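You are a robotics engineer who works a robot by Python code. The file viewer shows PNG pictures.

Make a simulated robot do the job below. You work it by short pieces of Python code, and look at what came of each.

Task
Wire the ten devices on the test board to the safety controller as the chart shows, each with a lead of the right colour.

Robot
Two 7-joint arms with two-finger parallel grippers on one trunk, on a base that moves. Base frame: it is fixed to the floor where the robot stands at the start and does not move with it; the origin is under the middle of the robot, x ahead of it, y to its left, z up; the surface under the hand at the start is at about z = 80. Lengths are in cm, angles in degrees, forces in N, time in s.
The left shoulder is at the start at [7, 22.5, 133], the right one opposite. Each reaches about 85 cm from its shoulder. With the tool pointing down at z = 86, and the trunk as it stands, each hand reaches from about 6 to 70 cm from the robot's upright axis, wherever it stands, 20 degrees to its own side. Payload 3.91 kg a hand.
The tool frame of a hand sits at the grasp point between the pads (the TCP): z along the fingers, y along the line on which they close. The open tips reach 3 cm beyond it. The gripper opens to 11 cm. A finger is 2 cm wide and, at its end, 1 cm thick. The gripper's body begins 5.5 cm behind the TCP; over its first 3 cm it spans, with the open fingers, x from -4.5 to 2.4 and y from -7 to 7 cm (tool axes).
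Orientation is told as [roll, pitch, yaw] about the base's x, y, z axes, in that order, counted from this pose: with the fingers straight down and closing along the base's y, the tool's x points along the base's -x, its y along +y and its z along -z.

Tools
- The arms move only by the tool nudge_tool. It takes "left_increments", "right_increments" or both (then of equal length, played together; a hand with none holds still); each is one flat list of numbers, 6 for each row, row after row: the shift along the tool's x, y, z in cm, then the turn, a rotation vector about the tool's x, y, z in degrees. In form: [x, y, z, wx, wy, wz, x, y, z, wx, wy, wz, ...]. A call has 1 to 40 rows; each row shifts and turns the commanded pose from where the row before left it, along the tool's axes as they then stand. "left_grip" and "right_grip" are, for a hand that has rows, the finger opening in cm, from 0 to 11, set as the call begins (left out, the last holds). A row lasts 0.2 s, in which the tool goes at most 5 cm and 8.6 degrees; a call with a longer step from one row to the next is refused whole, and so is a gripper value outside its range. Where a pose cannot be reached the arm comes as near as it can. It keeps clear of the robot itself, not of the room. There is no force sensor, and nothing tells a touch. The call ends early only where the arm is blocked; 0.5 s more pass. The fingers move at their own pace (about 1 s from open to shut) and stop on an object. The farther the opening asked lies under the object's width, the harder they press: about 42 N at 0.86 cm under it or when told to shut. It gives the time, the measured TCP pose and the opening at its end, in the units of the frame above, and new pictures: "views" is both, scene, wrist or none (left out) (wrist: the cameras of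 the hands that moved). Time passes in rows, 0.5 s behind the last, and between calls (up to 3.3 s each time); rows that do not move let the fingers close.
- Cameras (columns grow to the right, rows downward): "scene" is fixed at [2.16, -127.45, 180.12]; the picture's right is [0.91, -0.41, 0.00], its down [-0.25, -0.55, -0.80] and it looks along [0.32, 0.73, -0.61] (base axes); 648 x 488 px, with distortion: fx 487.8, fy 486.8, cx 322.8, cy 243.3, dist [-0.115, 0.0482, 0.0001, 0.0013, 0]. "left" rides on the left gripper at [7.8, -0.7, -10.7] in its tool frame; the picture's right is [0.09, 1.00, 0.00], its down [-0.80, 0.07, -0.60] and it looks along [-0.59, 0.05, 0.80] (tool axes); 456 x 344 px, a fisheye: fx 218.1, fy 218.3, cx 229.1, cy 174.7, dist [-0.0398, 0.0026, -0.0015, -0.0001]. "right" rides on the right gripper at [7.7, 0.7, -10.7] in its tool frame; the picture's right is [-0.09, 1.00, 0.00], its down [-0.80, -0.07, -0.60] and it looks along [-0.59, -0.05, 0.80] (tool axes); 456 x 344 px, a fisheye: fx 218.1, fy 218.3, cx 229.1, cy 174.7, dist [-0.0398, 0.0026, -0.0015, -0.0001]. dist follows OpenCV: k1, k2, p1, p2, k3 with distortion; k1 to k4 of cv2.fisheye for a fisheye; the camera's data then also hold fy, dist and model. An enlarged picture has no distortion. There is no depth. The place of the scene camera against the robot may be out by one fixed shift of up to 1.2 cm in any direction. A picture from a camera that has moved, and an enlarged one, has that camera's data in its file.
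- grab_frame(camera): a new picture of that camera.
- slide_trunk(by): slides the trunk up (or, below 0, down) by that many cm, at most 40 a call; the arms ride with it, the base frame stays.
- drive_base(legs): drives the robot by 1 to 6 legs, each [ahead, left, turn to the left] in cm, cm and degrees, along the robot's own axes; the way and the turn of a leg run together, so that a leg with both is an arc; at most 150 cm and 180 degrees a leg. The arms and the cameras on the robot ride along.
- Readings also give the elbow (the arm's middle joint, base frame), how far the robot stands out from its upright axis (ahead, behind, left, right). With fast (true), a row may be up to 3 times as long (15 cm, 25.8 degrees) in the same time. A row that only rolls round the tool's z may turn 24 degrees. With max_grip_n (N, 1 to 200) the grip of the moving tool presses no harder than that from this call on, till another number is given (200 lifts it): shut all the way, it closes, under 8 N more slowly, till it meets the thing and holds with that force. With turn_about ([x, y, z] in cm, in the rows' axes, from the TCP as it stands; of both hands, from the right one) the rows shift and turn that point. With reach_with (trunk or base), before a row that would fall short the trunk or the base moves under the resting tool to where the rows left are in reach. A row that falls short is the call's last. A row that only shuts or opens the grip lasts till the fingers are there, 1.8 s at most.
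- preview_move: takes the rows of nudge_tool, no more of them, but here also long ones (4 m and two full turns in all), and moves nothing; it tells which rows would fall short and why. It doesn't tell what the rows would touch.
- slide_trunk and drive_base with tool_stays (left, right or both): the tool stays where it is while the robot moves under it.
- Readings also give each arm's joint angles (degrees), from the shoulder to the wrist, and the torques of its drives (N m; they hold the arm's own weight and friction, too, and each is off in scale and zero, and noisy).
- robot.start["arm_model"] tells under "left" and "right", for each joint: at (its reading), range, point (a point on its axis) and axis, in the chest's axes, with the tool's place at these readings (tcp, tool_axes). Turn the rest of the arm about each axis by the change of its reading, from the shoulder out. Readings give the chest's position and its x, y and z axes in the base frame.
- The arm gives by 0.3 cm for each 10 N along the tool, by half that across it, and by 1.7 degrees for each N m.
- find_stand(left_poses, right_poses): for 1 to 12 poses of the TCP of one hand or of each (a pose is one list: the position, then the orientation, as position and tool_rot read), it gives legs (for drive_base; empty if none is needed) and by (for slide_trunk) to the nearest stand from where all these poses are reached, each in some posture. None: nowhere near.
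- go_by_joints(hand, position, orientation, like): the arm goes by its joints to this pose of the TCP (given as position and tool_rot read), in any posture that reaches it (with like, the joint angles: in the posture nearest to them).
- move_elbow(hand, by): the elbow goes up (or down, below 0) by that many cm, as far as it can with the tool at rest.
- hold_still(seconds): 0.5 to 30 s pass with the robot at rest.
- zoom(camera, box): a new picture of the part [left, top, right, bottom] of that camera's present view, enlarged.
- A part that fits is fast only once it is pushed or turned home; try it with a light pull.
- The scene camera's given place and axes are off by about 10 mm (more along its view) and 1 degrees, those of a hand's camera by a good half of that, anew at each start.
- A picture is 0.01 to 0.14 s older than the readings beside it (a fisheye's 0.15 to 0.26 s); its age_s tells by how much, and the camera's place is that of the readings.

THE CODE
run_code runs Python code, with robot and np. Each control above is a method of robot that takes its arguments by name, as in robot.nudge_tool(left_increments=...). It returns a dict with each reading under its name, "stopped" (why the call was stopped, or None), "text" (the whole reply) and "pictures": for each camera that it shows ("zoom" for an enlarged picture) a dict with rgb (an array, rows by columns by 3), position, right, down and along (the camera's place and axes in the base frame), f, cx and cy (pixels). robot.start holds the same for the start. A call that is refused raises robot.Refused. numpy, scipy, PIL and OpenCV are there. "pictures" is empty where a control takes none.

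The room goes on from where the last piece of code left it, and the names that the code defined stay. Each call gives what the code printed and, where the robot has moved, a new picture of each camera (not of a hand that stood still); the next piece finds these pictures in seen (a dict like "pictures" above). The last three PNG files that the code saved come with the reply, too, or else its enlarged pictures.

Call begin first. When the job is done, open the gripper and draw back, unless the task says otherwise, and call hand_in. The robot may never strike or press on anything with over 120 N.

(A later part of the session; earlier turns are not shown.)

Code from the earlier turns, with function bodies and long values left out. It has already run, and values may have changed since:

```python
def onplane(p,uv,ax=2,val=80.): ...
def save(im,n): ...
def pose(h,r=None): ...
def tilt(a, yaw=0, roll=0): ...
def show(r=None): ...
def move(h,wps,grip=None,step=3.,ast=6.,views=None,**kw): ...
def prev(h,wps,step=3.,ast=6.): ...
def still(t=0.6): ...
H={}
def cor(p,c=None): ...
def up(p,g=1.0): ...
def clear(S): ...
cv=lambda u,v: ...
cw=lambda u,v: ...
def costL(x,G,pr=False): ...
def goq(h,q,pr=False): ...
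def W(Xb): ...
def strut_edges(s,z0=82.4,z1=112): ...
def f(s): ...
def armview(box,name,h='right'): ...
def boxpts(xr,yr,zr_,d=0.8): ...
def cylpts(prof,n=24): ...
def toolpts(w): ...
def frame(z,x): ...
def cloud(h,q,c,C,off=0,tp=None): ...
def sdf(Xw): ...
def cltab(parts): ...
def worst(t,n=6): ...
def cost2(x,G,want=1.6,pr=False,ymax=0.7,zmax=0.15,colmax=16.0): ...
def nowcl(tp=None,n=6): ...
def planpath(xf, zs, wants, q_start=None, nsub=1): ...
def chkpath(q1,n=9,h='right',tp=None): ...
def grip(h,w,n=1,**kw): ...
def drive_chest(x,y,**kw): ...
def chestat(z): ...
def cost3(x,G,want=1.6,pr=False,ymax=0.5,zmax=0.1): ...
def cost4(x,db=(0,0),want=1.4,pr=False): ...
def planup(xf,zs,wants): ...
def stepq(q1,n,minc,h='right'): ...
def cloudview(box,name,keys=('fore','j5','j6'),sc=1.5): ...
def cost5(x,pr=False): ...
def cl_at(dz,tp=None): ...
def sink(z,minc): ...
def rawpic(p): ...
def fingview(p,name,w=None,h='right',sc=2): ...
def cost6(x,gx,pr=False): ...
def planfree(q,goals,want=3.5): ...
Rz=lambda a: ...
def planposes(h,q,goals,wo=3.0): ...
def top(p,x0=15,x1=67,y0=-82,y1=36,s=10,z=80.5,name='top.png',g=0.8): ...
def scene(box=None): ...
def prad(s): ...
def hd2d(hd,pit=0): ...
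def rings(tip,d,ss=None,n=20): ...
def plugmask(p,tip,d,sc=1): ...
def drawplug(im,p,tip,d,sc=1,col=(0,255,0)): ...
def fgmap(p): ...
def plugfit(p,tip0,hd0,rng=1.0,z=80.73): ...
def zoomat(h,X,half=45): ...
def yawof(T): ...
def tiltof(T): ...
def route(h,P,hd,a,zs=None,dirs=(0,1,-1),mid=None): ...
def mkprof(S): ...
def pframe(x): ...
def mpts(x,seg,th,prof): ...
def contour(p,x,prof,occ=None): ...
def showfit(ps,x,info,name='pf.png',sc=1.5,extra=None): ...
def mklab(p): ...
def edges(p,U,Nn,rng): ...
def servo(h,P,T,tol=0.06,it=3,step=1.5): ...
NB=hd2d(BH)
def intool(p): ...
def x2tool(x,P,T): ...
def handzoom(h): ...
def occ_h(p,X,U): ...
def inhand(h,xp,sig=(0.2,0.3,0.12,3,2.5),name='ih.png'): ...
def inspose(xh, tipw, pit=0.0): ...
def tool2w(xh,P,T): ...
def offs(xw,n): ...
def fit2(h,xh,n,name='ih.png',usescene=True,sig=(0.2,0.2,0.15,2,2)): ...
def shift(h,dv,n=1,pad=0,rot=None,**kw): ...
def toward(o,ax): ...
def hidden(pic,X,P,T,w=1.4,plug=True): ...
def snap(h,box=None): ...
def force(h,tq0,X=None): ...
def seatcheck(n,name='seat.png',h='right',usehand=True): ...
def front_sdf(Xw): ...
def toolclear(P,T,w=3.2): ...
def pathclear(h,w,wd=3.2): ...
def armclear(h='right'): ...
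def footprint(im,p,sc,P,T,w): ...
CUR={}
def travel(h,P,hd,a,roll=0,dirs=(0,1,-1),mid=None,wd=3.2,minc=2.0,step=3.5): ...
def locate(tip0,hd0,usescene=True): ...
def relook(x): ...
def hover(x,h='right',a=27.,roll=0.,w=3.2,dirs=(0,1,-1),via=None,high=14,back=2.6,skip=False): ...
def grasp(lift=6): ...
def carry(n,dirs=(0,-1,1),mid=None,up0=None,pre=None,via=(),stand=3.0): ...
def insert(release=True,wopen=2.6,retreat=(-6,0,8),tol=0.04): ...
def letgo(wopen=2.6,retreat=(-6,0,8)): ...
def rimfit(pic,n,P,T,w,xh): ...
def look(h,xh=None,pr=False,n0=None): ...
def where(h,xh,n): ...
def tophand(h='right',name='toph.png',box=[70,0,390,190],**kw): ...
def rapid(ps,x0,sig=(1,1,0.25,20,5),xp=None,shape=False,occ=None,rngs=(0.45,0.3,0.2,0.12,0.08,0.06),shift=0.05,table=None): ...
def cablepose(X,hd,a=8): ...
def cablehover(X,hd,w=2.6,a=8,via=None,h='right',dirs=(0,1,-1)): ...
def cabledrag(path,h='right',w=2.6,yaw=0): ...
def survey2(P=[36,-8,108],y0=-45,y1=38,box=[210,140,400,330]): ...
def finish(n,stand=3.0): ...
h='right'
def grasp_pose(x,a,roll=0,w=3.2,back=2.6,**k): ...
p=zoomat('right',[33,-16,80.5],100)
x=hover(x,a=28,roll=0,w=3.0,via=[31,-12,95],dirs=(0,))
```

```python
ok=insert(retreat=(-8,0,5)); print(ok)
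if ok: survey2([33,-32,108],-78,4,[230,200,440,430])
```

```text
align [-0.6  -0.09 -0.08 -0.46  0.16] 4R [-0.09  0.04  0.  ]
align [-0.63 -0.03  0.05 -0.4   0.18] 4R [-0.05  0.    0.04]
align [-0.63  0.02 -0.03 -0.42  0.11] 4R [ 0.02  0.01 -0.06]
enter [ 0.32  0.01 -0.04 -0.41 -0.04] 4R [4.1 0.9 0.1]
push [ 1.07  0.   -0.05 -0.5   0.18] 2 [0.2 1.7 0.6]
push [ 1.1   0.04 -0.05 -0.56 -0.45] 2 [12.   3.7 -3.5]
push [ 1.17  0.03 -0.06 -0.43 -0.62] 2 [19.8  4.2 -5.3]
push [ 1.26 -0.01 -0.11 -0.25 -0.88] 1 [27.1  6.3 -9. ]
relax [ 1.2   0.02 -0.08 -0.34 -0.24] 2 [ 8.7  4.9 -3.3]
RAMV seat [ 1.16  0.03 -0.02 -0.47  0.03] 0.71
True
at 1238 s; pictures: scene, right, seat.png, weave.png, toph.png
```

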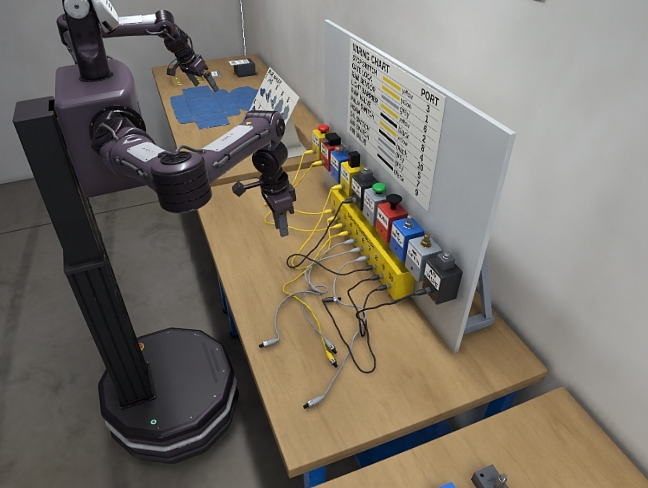

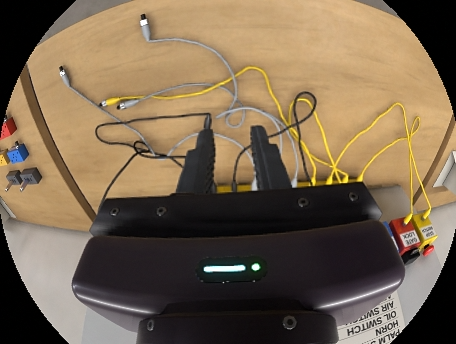

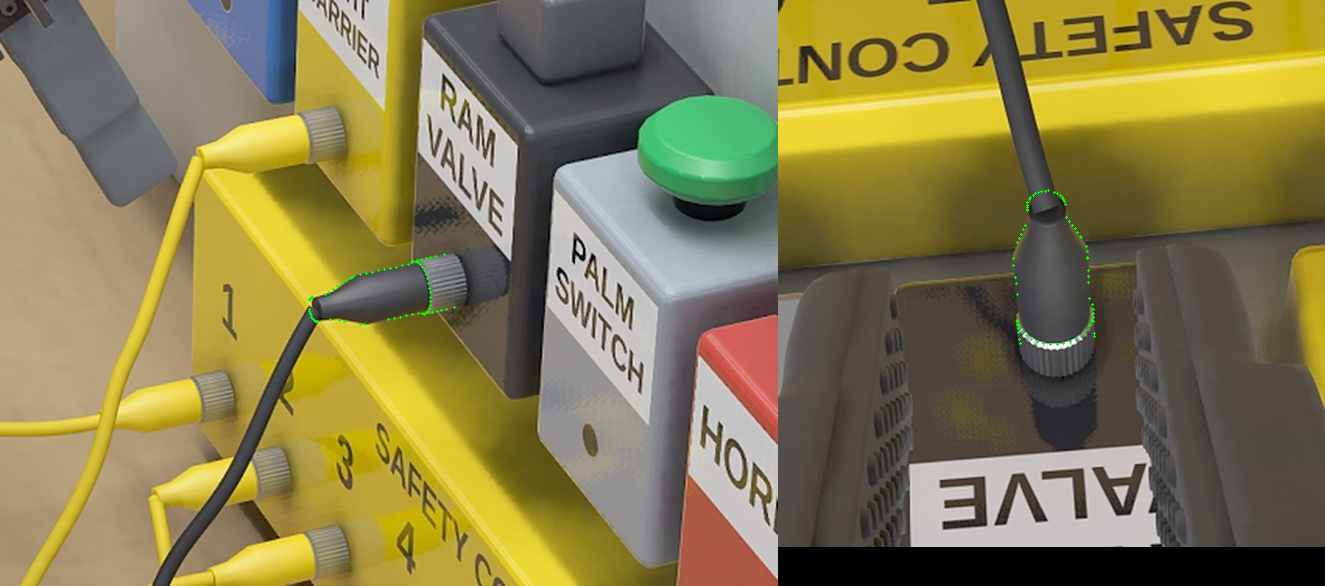

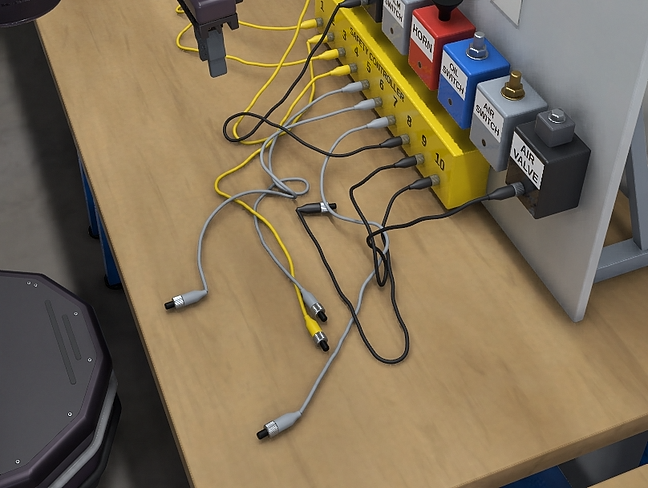

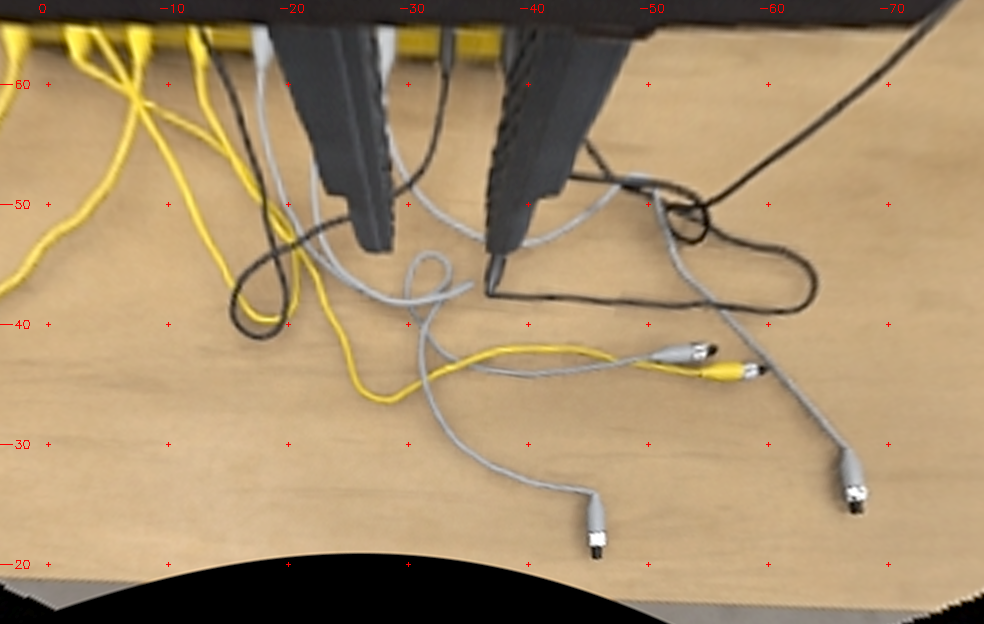

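```python
save(up(zoomat('scene',[42,-31,82],36)),'z1.png')
x=locate([20.5,-45.7],182); x=hover(x,a=28,roll=0,w=2.8,via=[26,-44,95],dirs=(1,0))
```

```text
scene fit [ 20.69 -45.77  80.65 181.    -1.58] 0.97 0.86
grasp clearance {'body/table': 7.03, 'j6/table': 16.21, 'body/plugs': 17.29}
arm {'j5/dev': 20.82, 'j6/table': 20.83} [93.2, 61.8, -137.1, 83.1, -72.6, 15.8, -72.4]
hover fit [ 20.71 -45.75  80.71 181.91   0.14] 0.86
at 1246 s; pictures: scene, right, z1.png, hover.png
```

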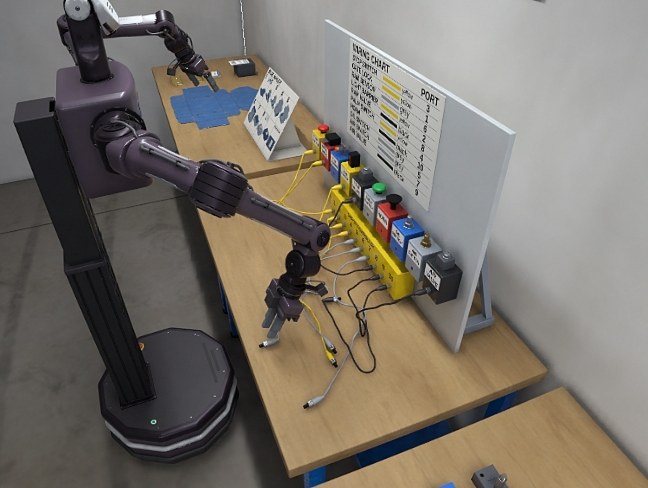

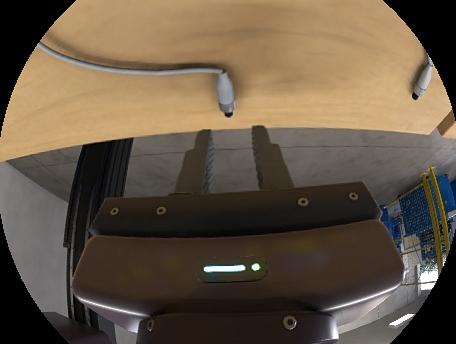

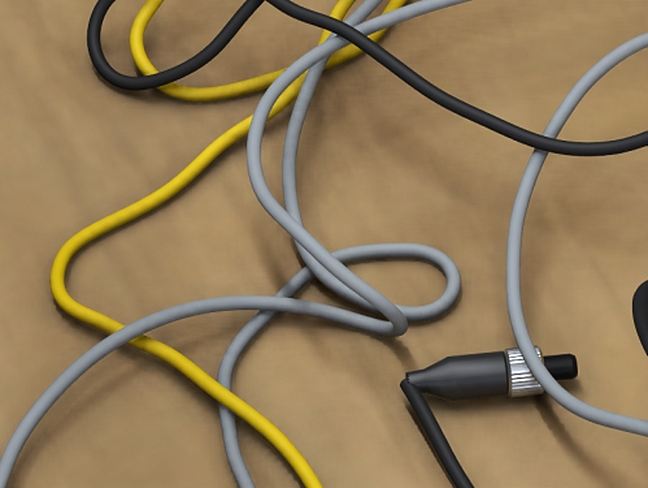

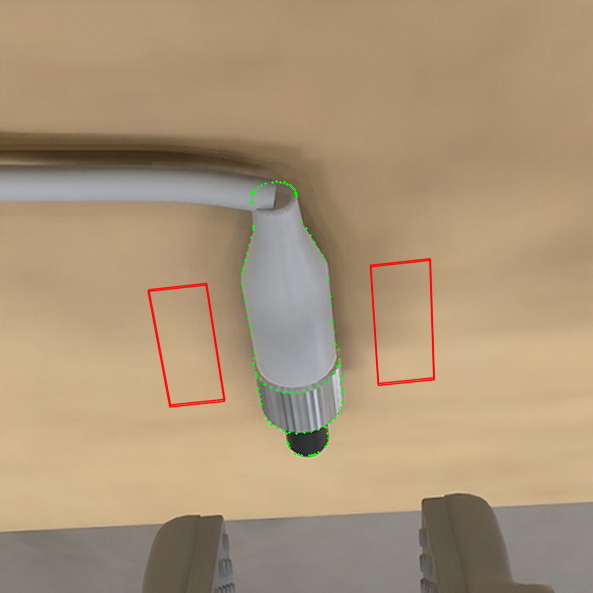

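```python
if grasp(5):
    P,T=pose(h); move(h,[(np.array([26,-40,96.]),tilt(22,180))],step=2)
    travel(h,[31,-18,105],100,15,0,(0,),None,1.4,step=2.5); drive_chest(-7.3,17,tool_stays='right')
    travel(h,[40,-4,105],15,24,0,(0,),None,1.4,step=2.5); still(0.8); show(); save(up(scene([220,140,420,340])),'weave.png')
```

```text
h0 0.26 F down [-0.6 -0.7 -0.7] width 1.31 1.31 prior [ 4.09  0.03 -2.27  0.3   1.55] inhand [ 4.09  0.01 -2.2   0.07  1.25] 0.87
left [33.08, 71.4, 116.72] [-2.5, -27.0, 26.7] w 10.99 q [39.6, 115.2, -39.0, 112.1, -61.7, 5.4, 127.4] el [-7.51, 66.69, 141.61]
right [40.0, -4.08, 105.19] [-0.1, -23.9, 15.0] w 1.32 q [99.3, 63.0, -105.0, 122.8, -64.4, -16.7, 132.0] el [15.15, -31.32, 133.9]
t 1264.0 base [-7.4, 16.55, 0.2] chest [-7.16, 16.77, 131.63] stopped None
at 1264 s; pictures: scene, right, left, ih.png, weave.png
```

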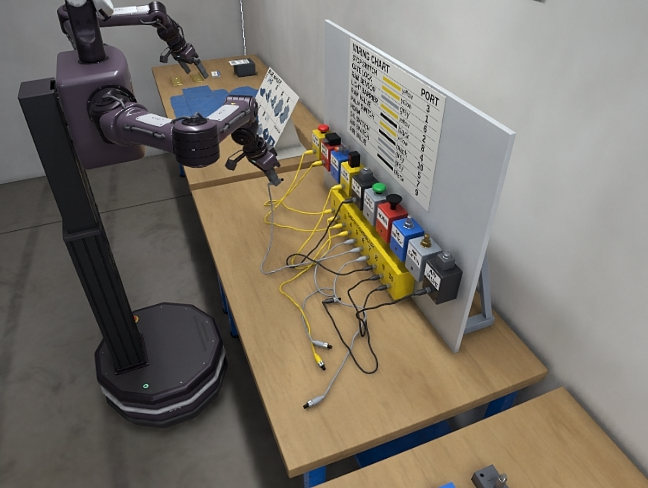

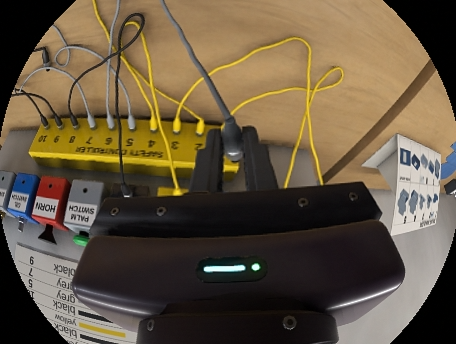

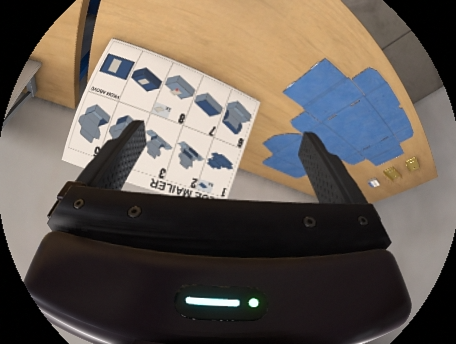

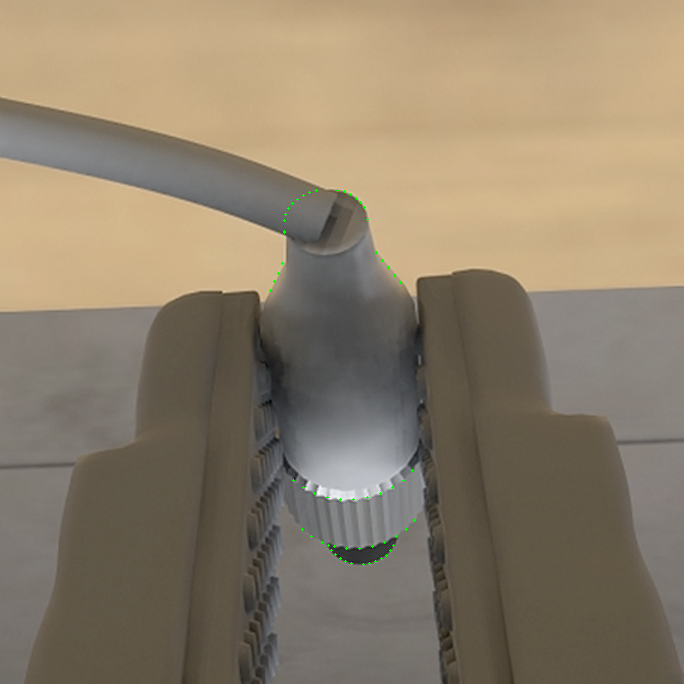

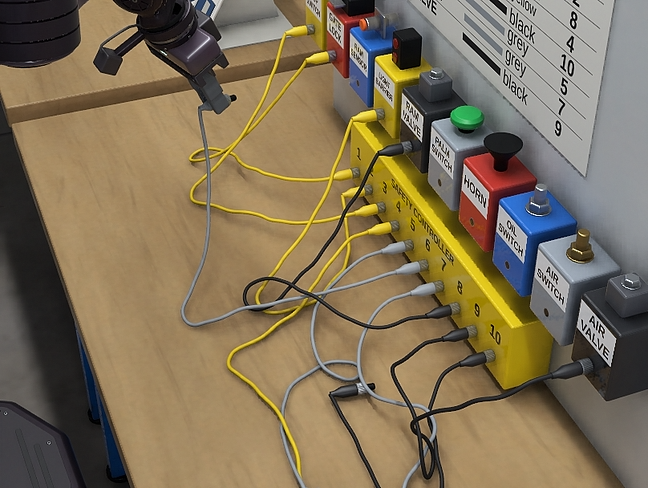

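```python
carry('RAMS',up0=[42,-2,105],pre=[47,0.3,103.5],dirs=(0,))
Pi,Ti=inspose(CUR['xh'],H['RAMS']+1.9*NB); print(worst(toolclear(Pi,Ti,2.6),4))
```

```text
arm {'j6/dev': 13.63, 'j6/board': 18.16} [92.5, 35.4, -106.2, 86.5, -57.5, -20.1, 141.2] w 1.31
holes 1 e [-0.06  0.03  0.   -0.02 -0.03  0.  ] inl 0.89 inhand [ 4.2   0.03 -2.26  0.55  2.02] off [-2.76  0.11 -0.05  0.28  0.8 ]
{'fing/dev': -0.19, 'body/dev': 1.33, 'fing/plugs': 5.36, 'fing/ctrl': 5.7}
at 1270 s; pictures: scene, right, pre.png
```

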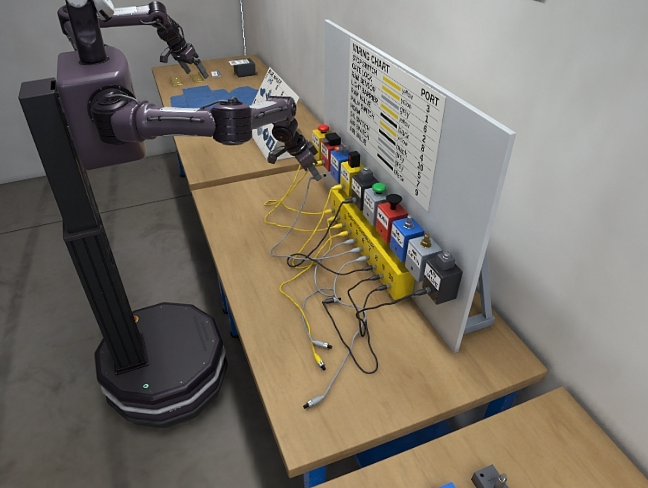

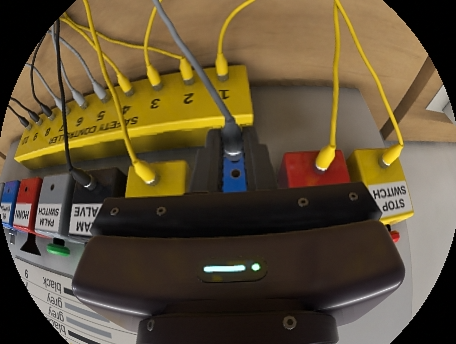

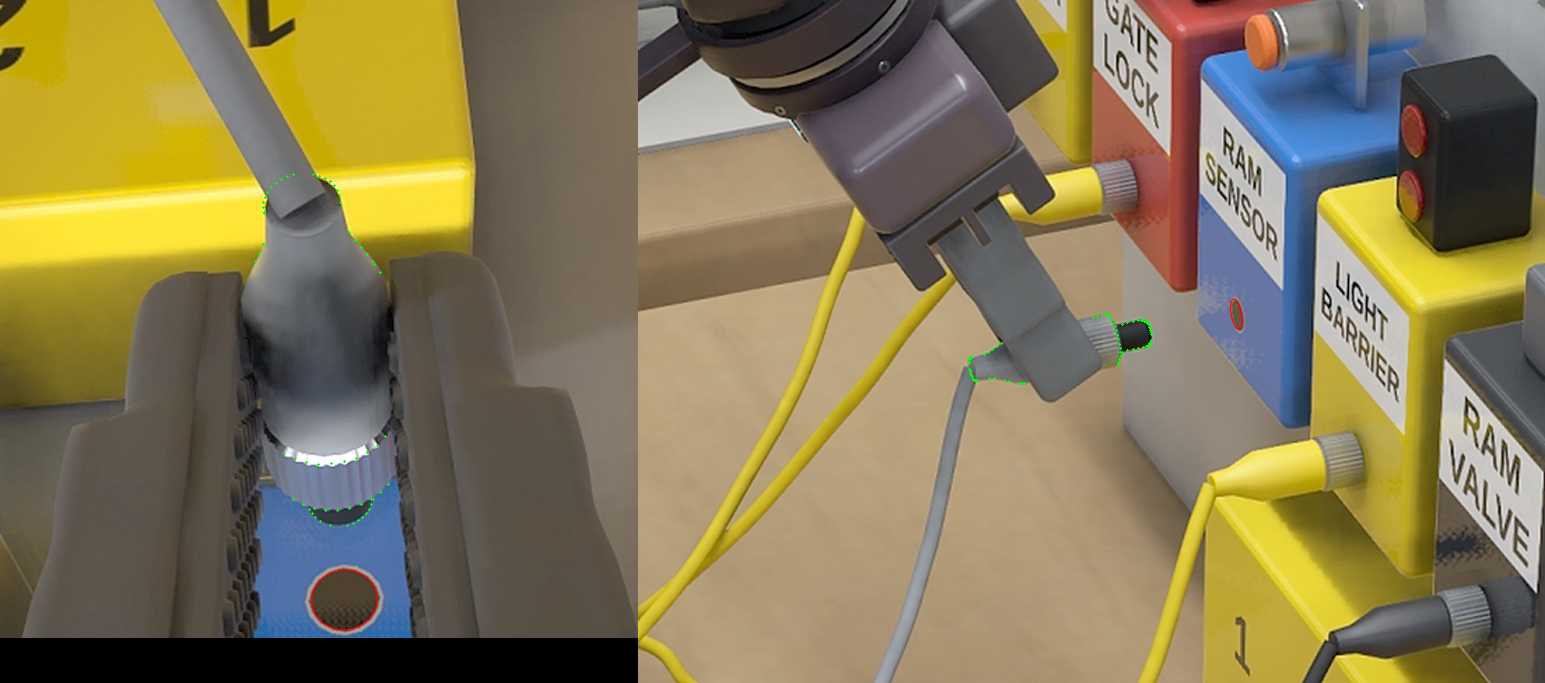

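```python
ok=insert(retreat=(-8,0,5)); print(ok)
if ok:
    move(h,[(np.array([36,-6,108.]),tilt(5,0))]); drive_chest(-7,-14); survey2([36,-50,106],-80,-14,[255,240,425,430])
```

```text
align [-0.62 -0.06  0.1   0.32  0.1 ] 1R [-0.    0.01  0.  ]
align [-0.64 -0.    0.01  0.28  0.2 ] 1R [-0.05  0.05  0.  ]
enter [ 0.27 -0.01  0.04  0.49 -0.13] 0 [ 4.  -0.3 -0.8]
push [ 0.71 -0.04 -0.03  0.42 -0.5 ] 0 [12.1  0.5 -3.2]
push [ 1.11  0.1   0.01  0.49 -0.48] 0 [13.8  0.5 -3.3]
push [ 1.12  0.1   0.    0.46 -0.57] 0 [21.7  1.6 -7.6]
relax [ 1.18  0.18  0.01  0.36 -0.22] 0 [ 6.   0.5 -0.9]
RAMS seat [ 1.1   0.04 -0.02 -0.05 -0.61] 0.73
True
at 1291 s; pictures: scene, right, left, seat.png, weave.png, toph.png
```

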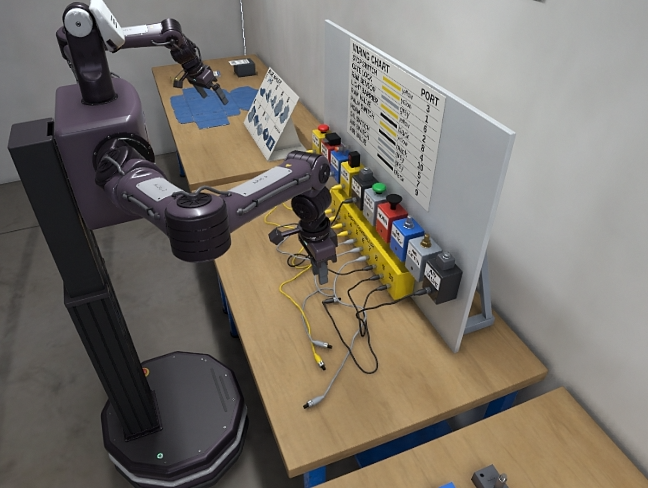

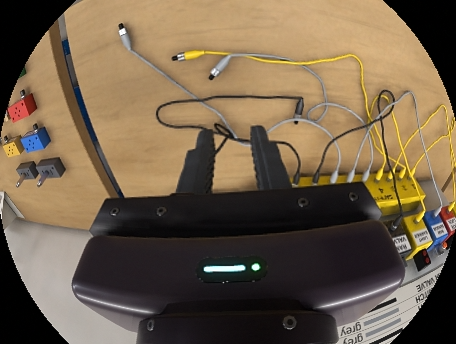

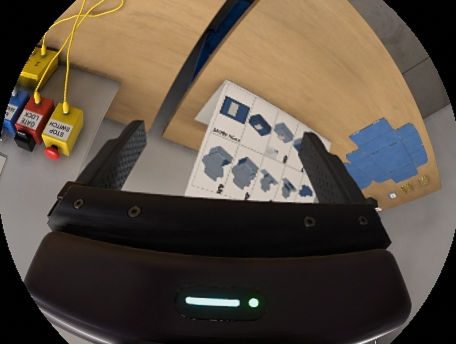

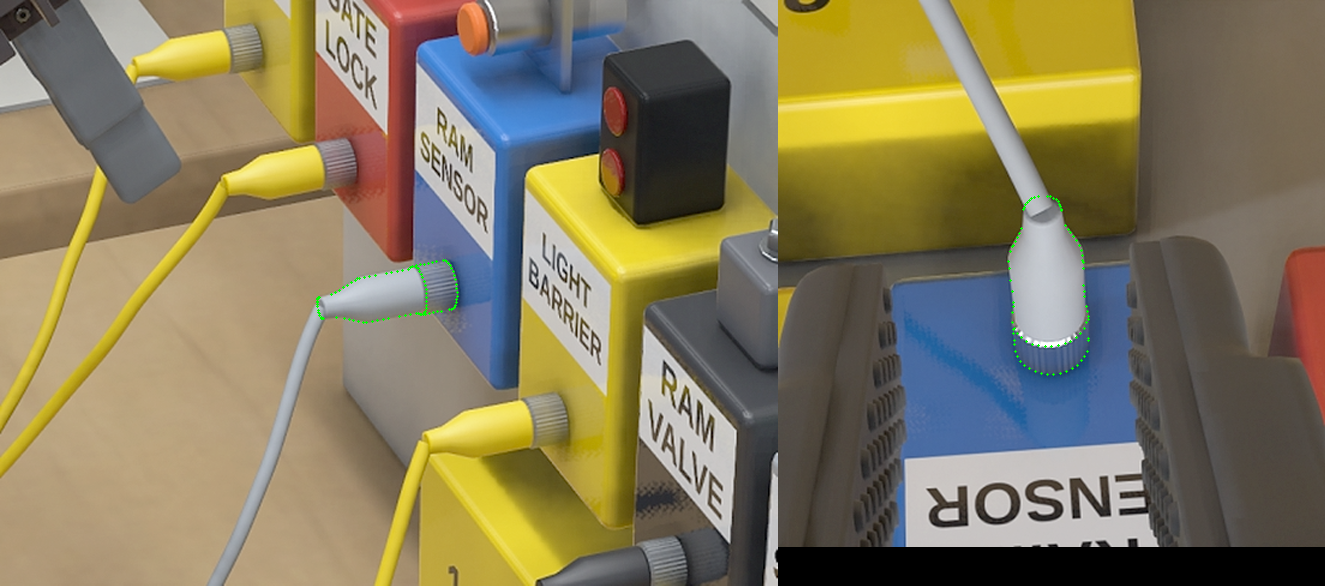

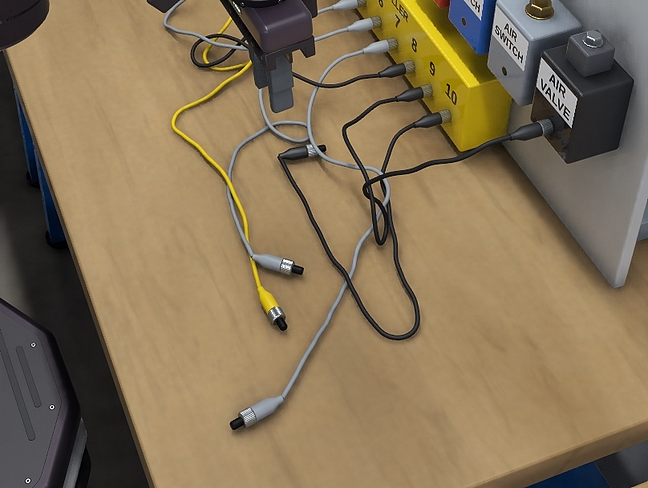

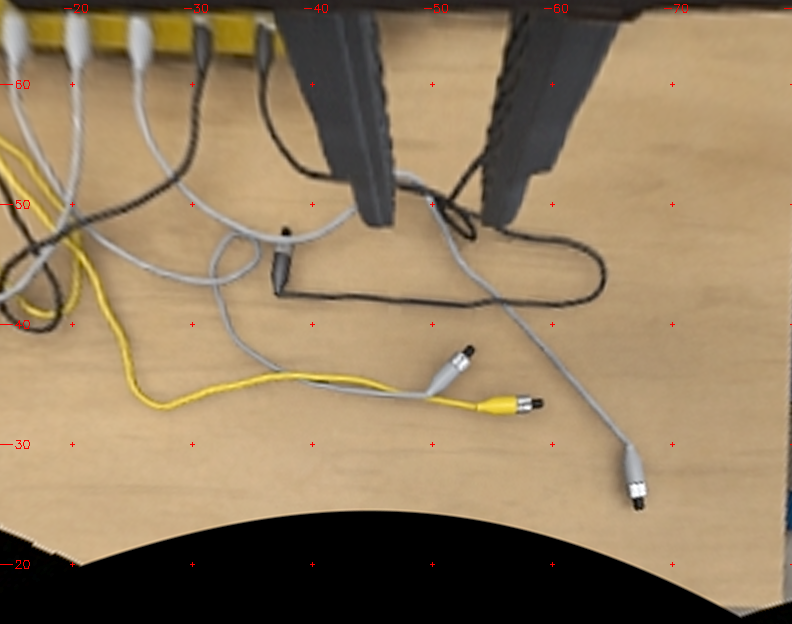

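```python
save(up(zoomat('scene',[35,-46,80.6],36)),'z1.png'); save(up(zoomat('right',[36,-45,80.6],60)),'z2.png'); save(up(zoomat('scene',[48,-46,83],42)),'z3.png')
```

```text
at 1291 s; pictures: z1.png, z2.png, z3.png
```

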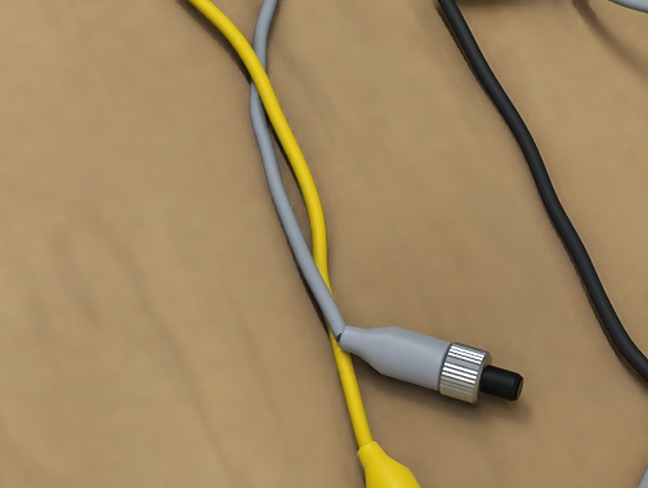

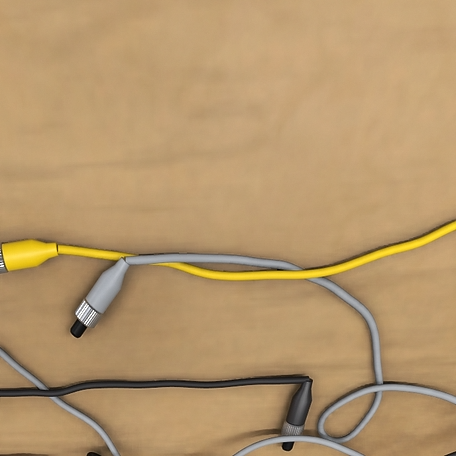

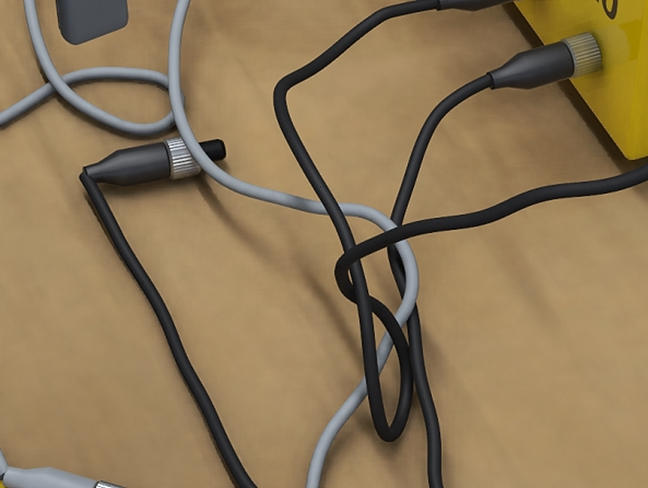

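```python
x=locate([38.2,-53.5],-43); c=x[:3]-2.7*hd2d(x[3]); p=cablehover(c[:2],x[3]+180,w=2.8,via=[36,-52,96],dirs=(0,1))
```

```text
scene fit [ 37.96 -53.52  80.65 -42.4   -2.01] 0.88 0.91
{'body/table': 8.96, 'body/plugs': 10.44}
at 1298 s; pictures: scene, right, hover.png
```

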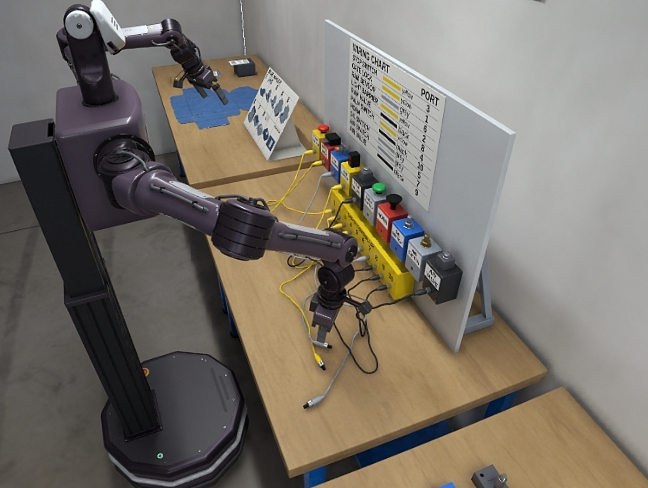

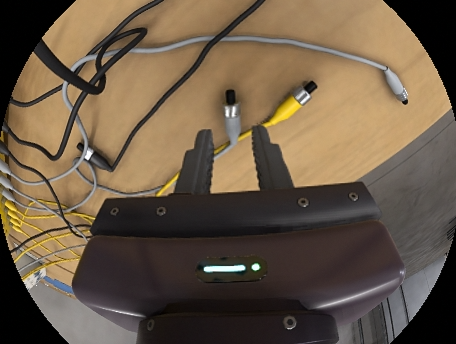

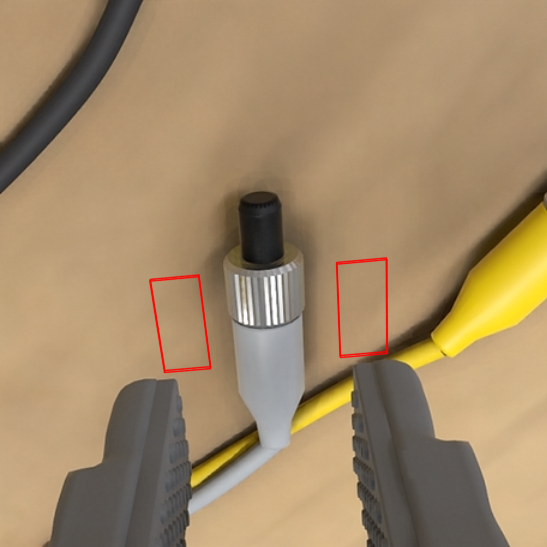

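```python
CUR['Pc']=CUR['Pc']+0.35*hd2d(-43)-0.15*hd2d(227.6)*0
cabledrag([[0,0,3.5],[-8,2.5,3.5],[-9,3.5,1.5],[-9,3.5,0.1]],w=2.8,yaw=28)
save(up(zoomat('scene',[32,-46,80.6],50)),'z1.png'); top(cor(snap('right')),16,50,-70,-26,20,name='toph.png')
```

```text
at [-0.17 -0.05 -0.01] [ 0.5  1.  -4.9]
w 1.42
w 1.43 F [-2.6  1.1 -2.4]
at 1307 s; pictures: scene, right, z1.png, toph.png
```

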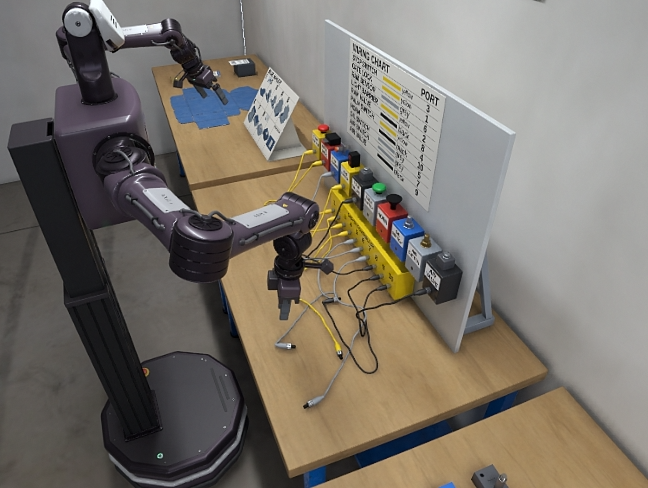

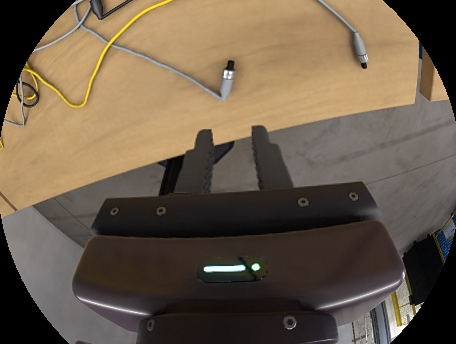

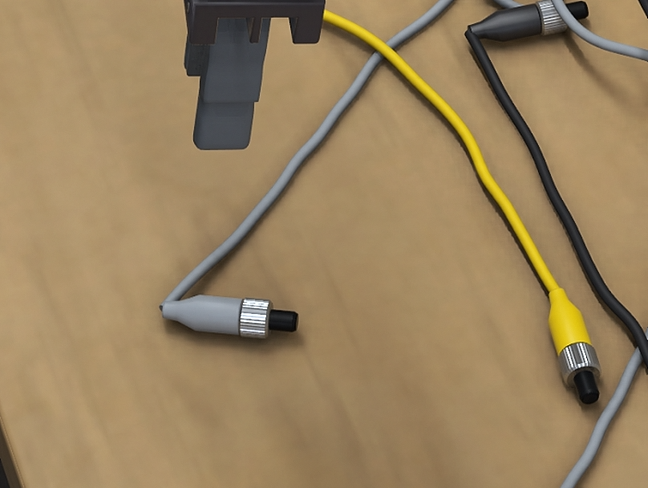

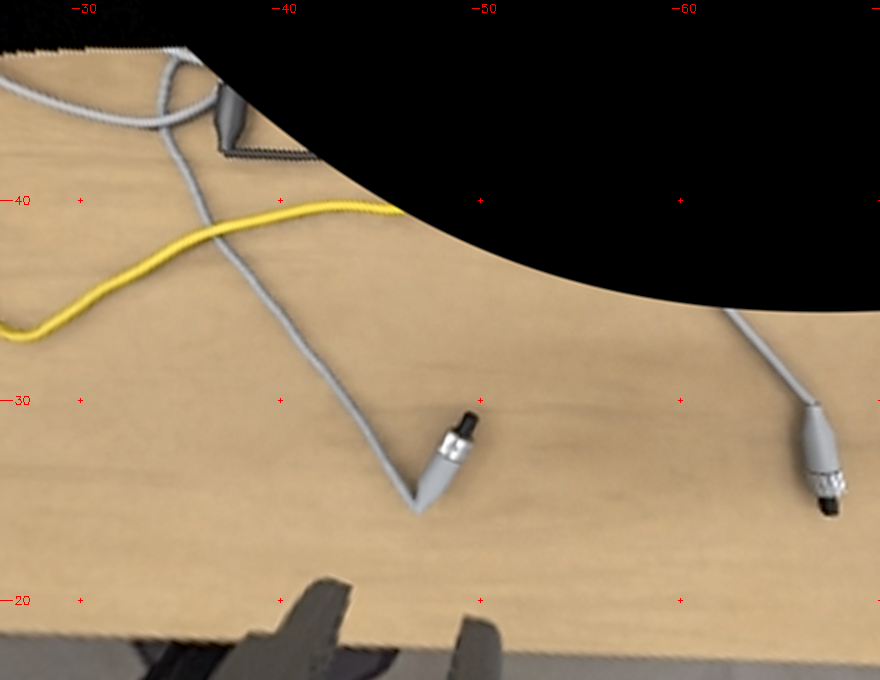

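```python
SC=scene(); pz=zoomat('scene',[32,-46,80.6],50); t0=onplane(pz,(588,398),2,80.7); t1=onplane(pz,(560,292),2,80.7); print(t0,t1)
hd0=np.degrees(np.arctan2(t0[1]-t1[1],t0[0]-t1[0]))
x=locate(t0[:2],hd0); x=hover(x,a=28,roll=0,w=2.6,via=[36,-52,96],dirs=(0,1))
```

```text
[[ 38.52 -57.89  80.7 ]] [[ 39.78 -52.54  80.7 ]]
Traceback (most recent call last):
  File "code199", line 2, in <module>
    hd0=np.degrees(np.arctan2(t0[1]-t1[1],t0[0]-t1[0]))
                              ~~^^^
IndexError: index 1 is out of bounds for axis 0 with size 1
at 1307 s; pictures: 1987_zoom.png
```

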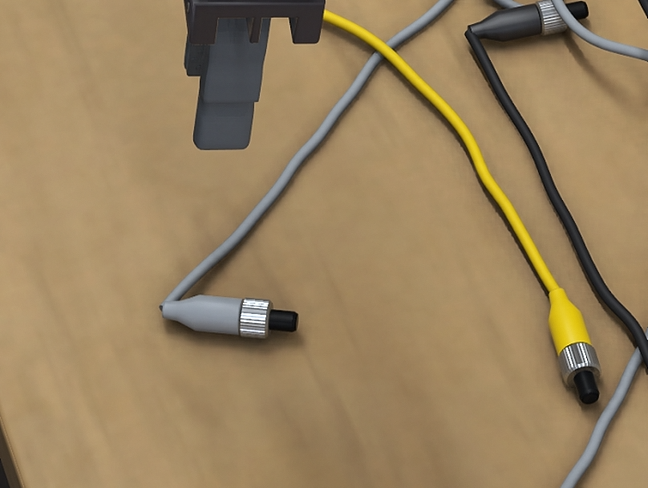

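```python
x=locate([38.5,-57.9],-103); x=hover(x,a=28,roll=0,w=2.4,via=[36,-52,96],dirs=(0,1))
```

```text
scene fit [  38.6   -57.91   80.68 -100.74   -0.19] 0.96 0.97
grasp clearance {'body/table': 7.03, 'body/plugs': 12.43, 'body/ctrl': 14.78}
arm {'j5/dev': 14.22, 'j6/dev': 16.13} [89.3, 40.9, -130.5, 80.4, -71.5, -11.4, -125.6]
hover fit [  38.57  -57.71   80.72 -101.12    1.13] 0.67
at 1312 s; pictures: scene, right, hover.png
```

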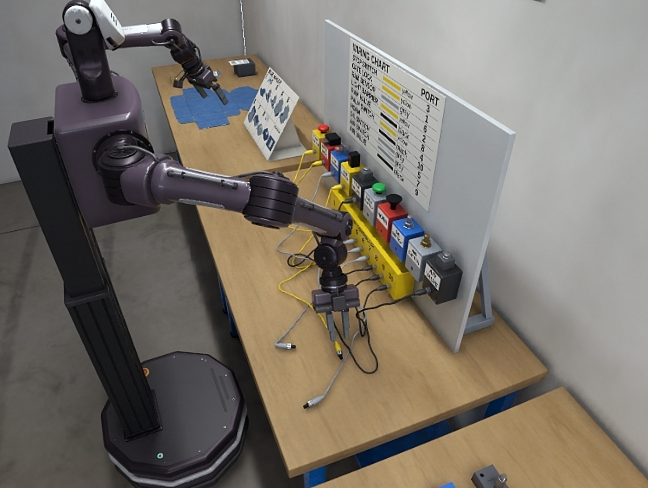

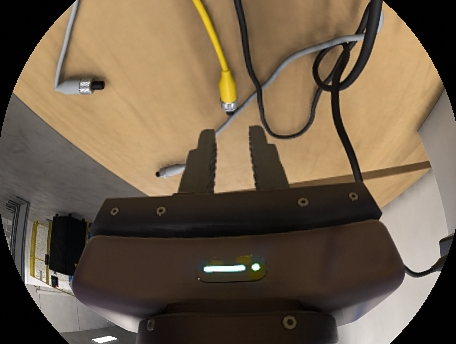

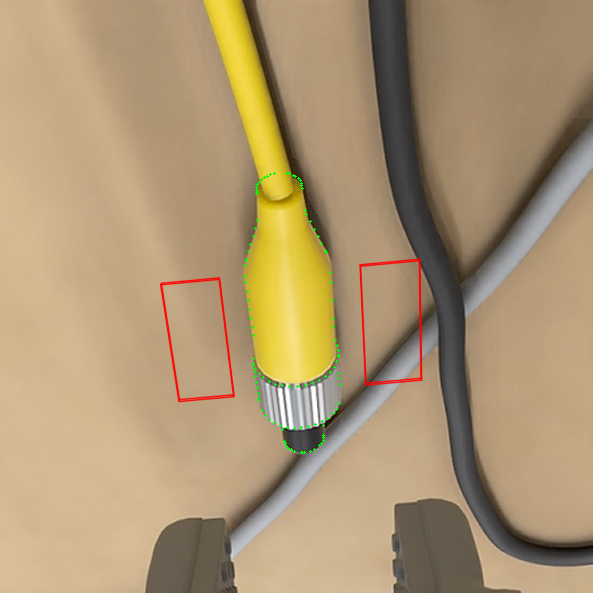

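```python
CUR['w']=2.1
if grasp(5):
    P,T=pose(h); y0=yawof(T)
    ww=[(np.array([36,-46,98.]),tilt(20,y0)),(np.array([35,-37,109.]),tilt(8,y0))]+[(np.array([35,-37,109.]),tilt(5,y0-40*i)) for i in range(1,6)]+[(np.array([38,-38,108.]),tilt(20,5))]
    t=prev(h,ww,4,8.5); print(t,pathclear(h,ww,1.4))
    if 'every' in t:
        move(h,ww,step=2.5,ast=7); drive_chest(-7,-6,tool_stays='right'); still(0.8); show(); save(up(scene([230,170,430,400])),'weave.png')
```

```text
h0 0.16 F down [ 0.1 -0.3 -0.7] width 1.35 1.35 prior [ 4.09  0.03 -2.31  0.3   3.04] inhand [ 4.05  0.02 -2.31  0.28  2.39] 0.91
every row is in reach {'body/plugs': 13.57}
left [33.32, 48.59, 116.68] [-2.6, -26.9, 26.4] w 10.99 q [40.5, 114.6, -39.0, 111.9, -62.7, 5.1, 127.2] el [-7.15, 43.97, 140.99]
right [37.85, -38.11, 107.86] [0.1, -20.1, 5.0] w 1.35 q [116.5, 79.4, -115.5, 122.7, -71.8, -7.9, 127.1] el [7.07, -57.76, 134.02]
t 1331.7 base [-7.23, -6.22, 0.5] chest [-7.11, -6.03, 131.46] stopped None
at 1332 s; pictures: scene, right, left, ih.png, weave.png
```

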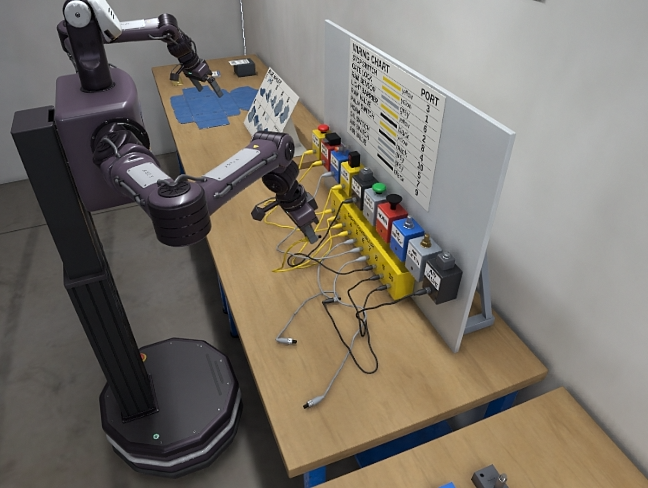

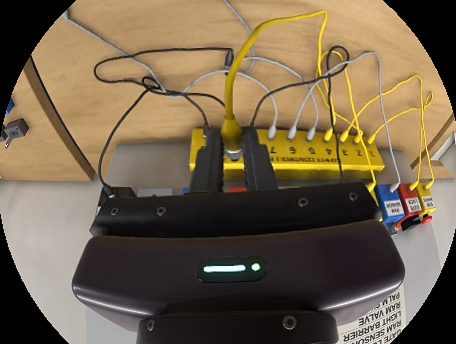

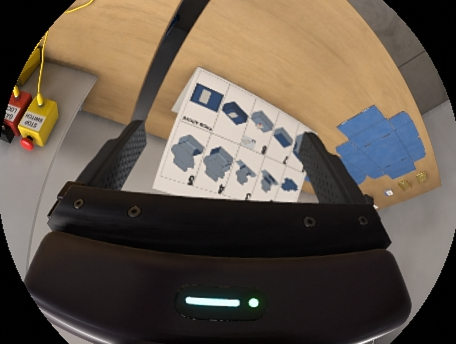

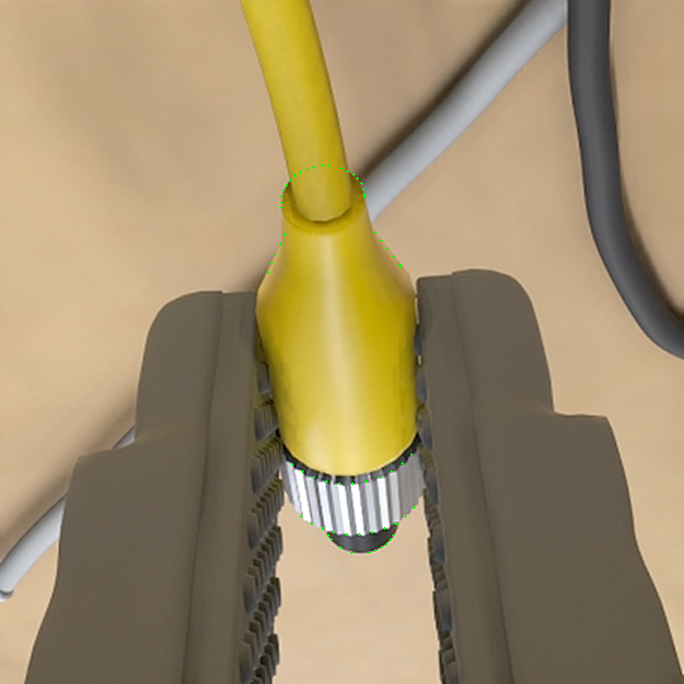

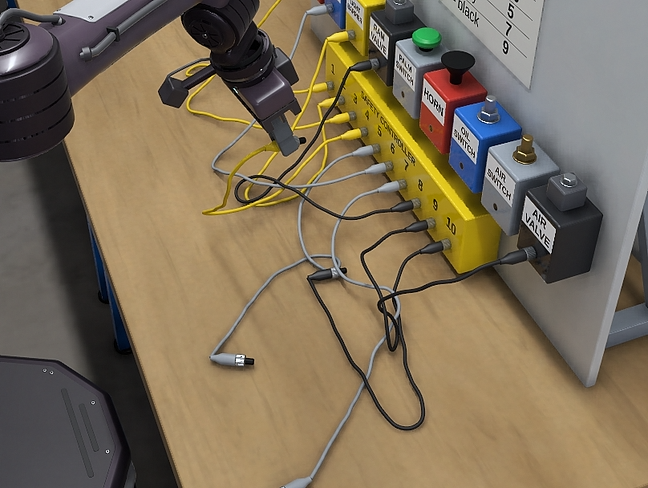

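```python
carry('PALM',up0=[41,-32,107],pre=[47,-26,103.5],dirs=(0,))
```

```text
arm {'j6/dev': 13.52, 'j6/board': 17.92} [98.6, 38.8, -114.9, 90.2, -53.6, -16.0, 142.3] w 1.35
holes 3 e [-0.03  0.03 -0.1  -0.02 -0.05  0.04] inl 0.86 inhand [ 4.12  0.01 -2.35  0.19  2.21] off [-2.94 -0.11  0.12 -0.04  0.27]
at 1337 s; pictures: scene, right, pre.png
```

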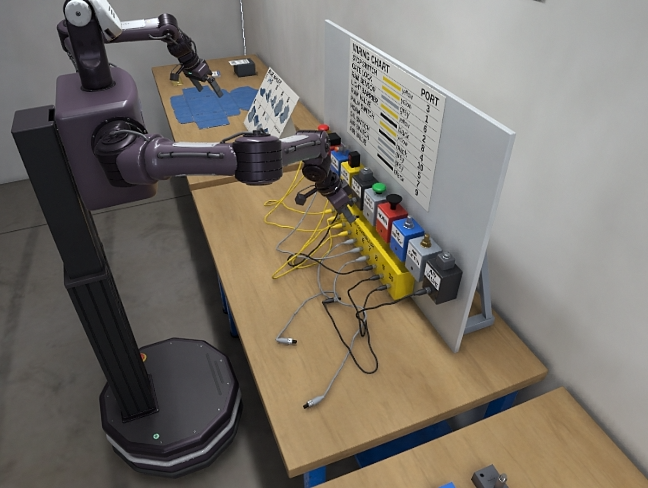

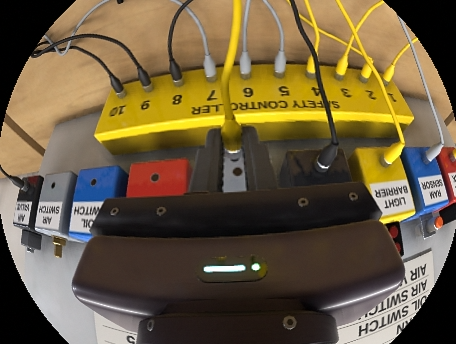

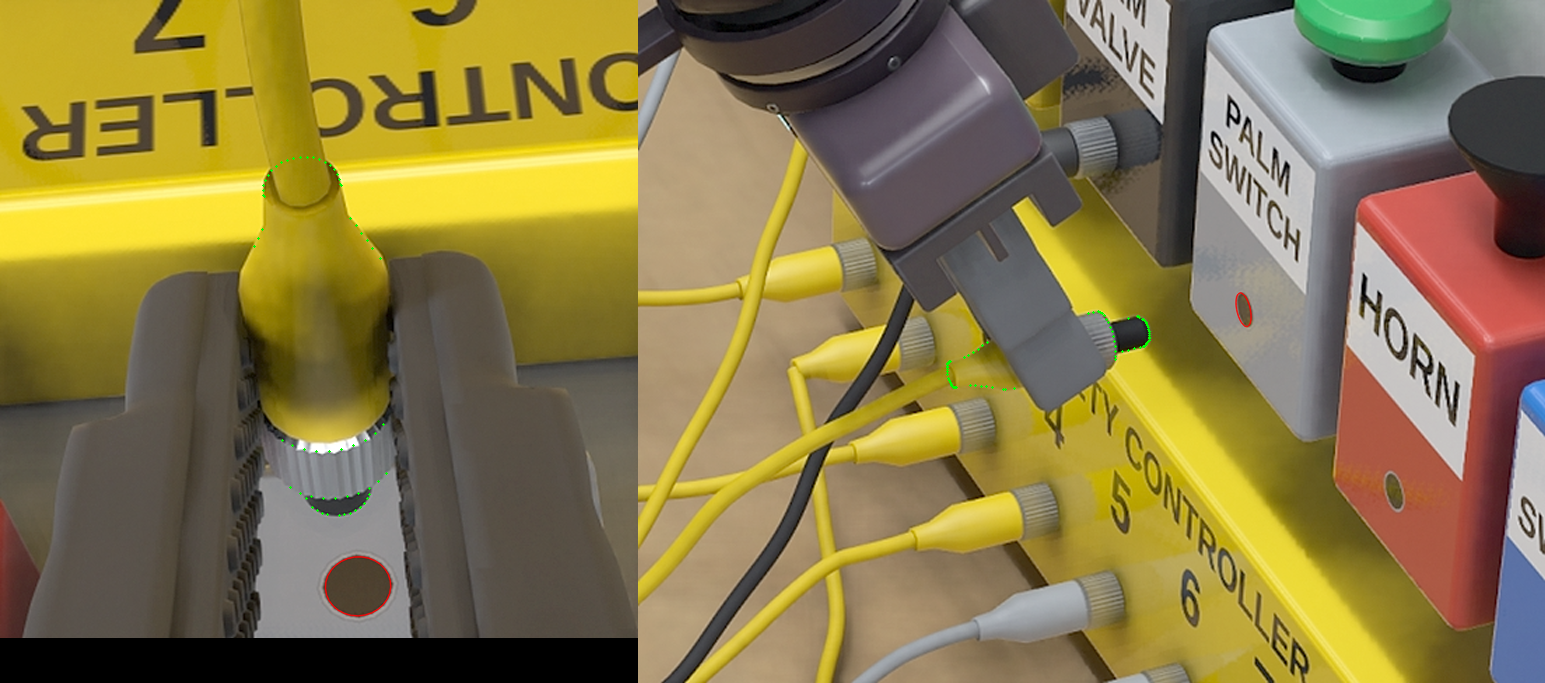

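```python
ok=insert(retreat=(-8,0,5)); print(ok)
if ok: survey2([38,-38,106],-78,-10,[255,220,425,410])
```

```text
align [-0.55  0.02 -0.07 -0.07  0.11] 3R [-0.01 -0.01  0.06]
align [-0.56  0.01 -0.07 -0.09  0.11] 3R [-0.02 -0.01  0.05]
align [-0.58  0.07 -0.04 -0.07  0.11] 3R [-0.01 -0.01  0.05]
align [-0.55 -0.03  0.07 -0.08  0.17] 3R [ 0.07  0.   -0.  ]
align [-0.59  0.03  0.   -0.02  0.22] 3R [0.   0.08 0.03]
enter [ 0.28  0.   -0.04 -0.1   0.02] 3R [ 3.9  0.2 -0.3]
push [ 0.71 -0.   -0.04 -0.1  -0.41] 1 [12.   1.7 -2.9]
push [ 1.2  -0.02 -0.03 -0.16 -0.36] 1 [15.1  1.7 -3.8]
push [ 1.17  0.   -0.02 -0.03 -0.47] 1 [19.3  1.6 -5. ]
push [ 1.3  -0.06 -0.11  0.08 -0.86] 1 [27.7  3.  -8.8]
relax [ 1.1   0.03 -0.01  0.02 -0.27] 1 [ 6.5  0.6 -1. ]
PALM seat [ 1.1  -0.06 -0.06  0.54 -1.57] 0.63
True
at 1359 s; pictures: scene, right, seat.png, weave.png, toph.png
```

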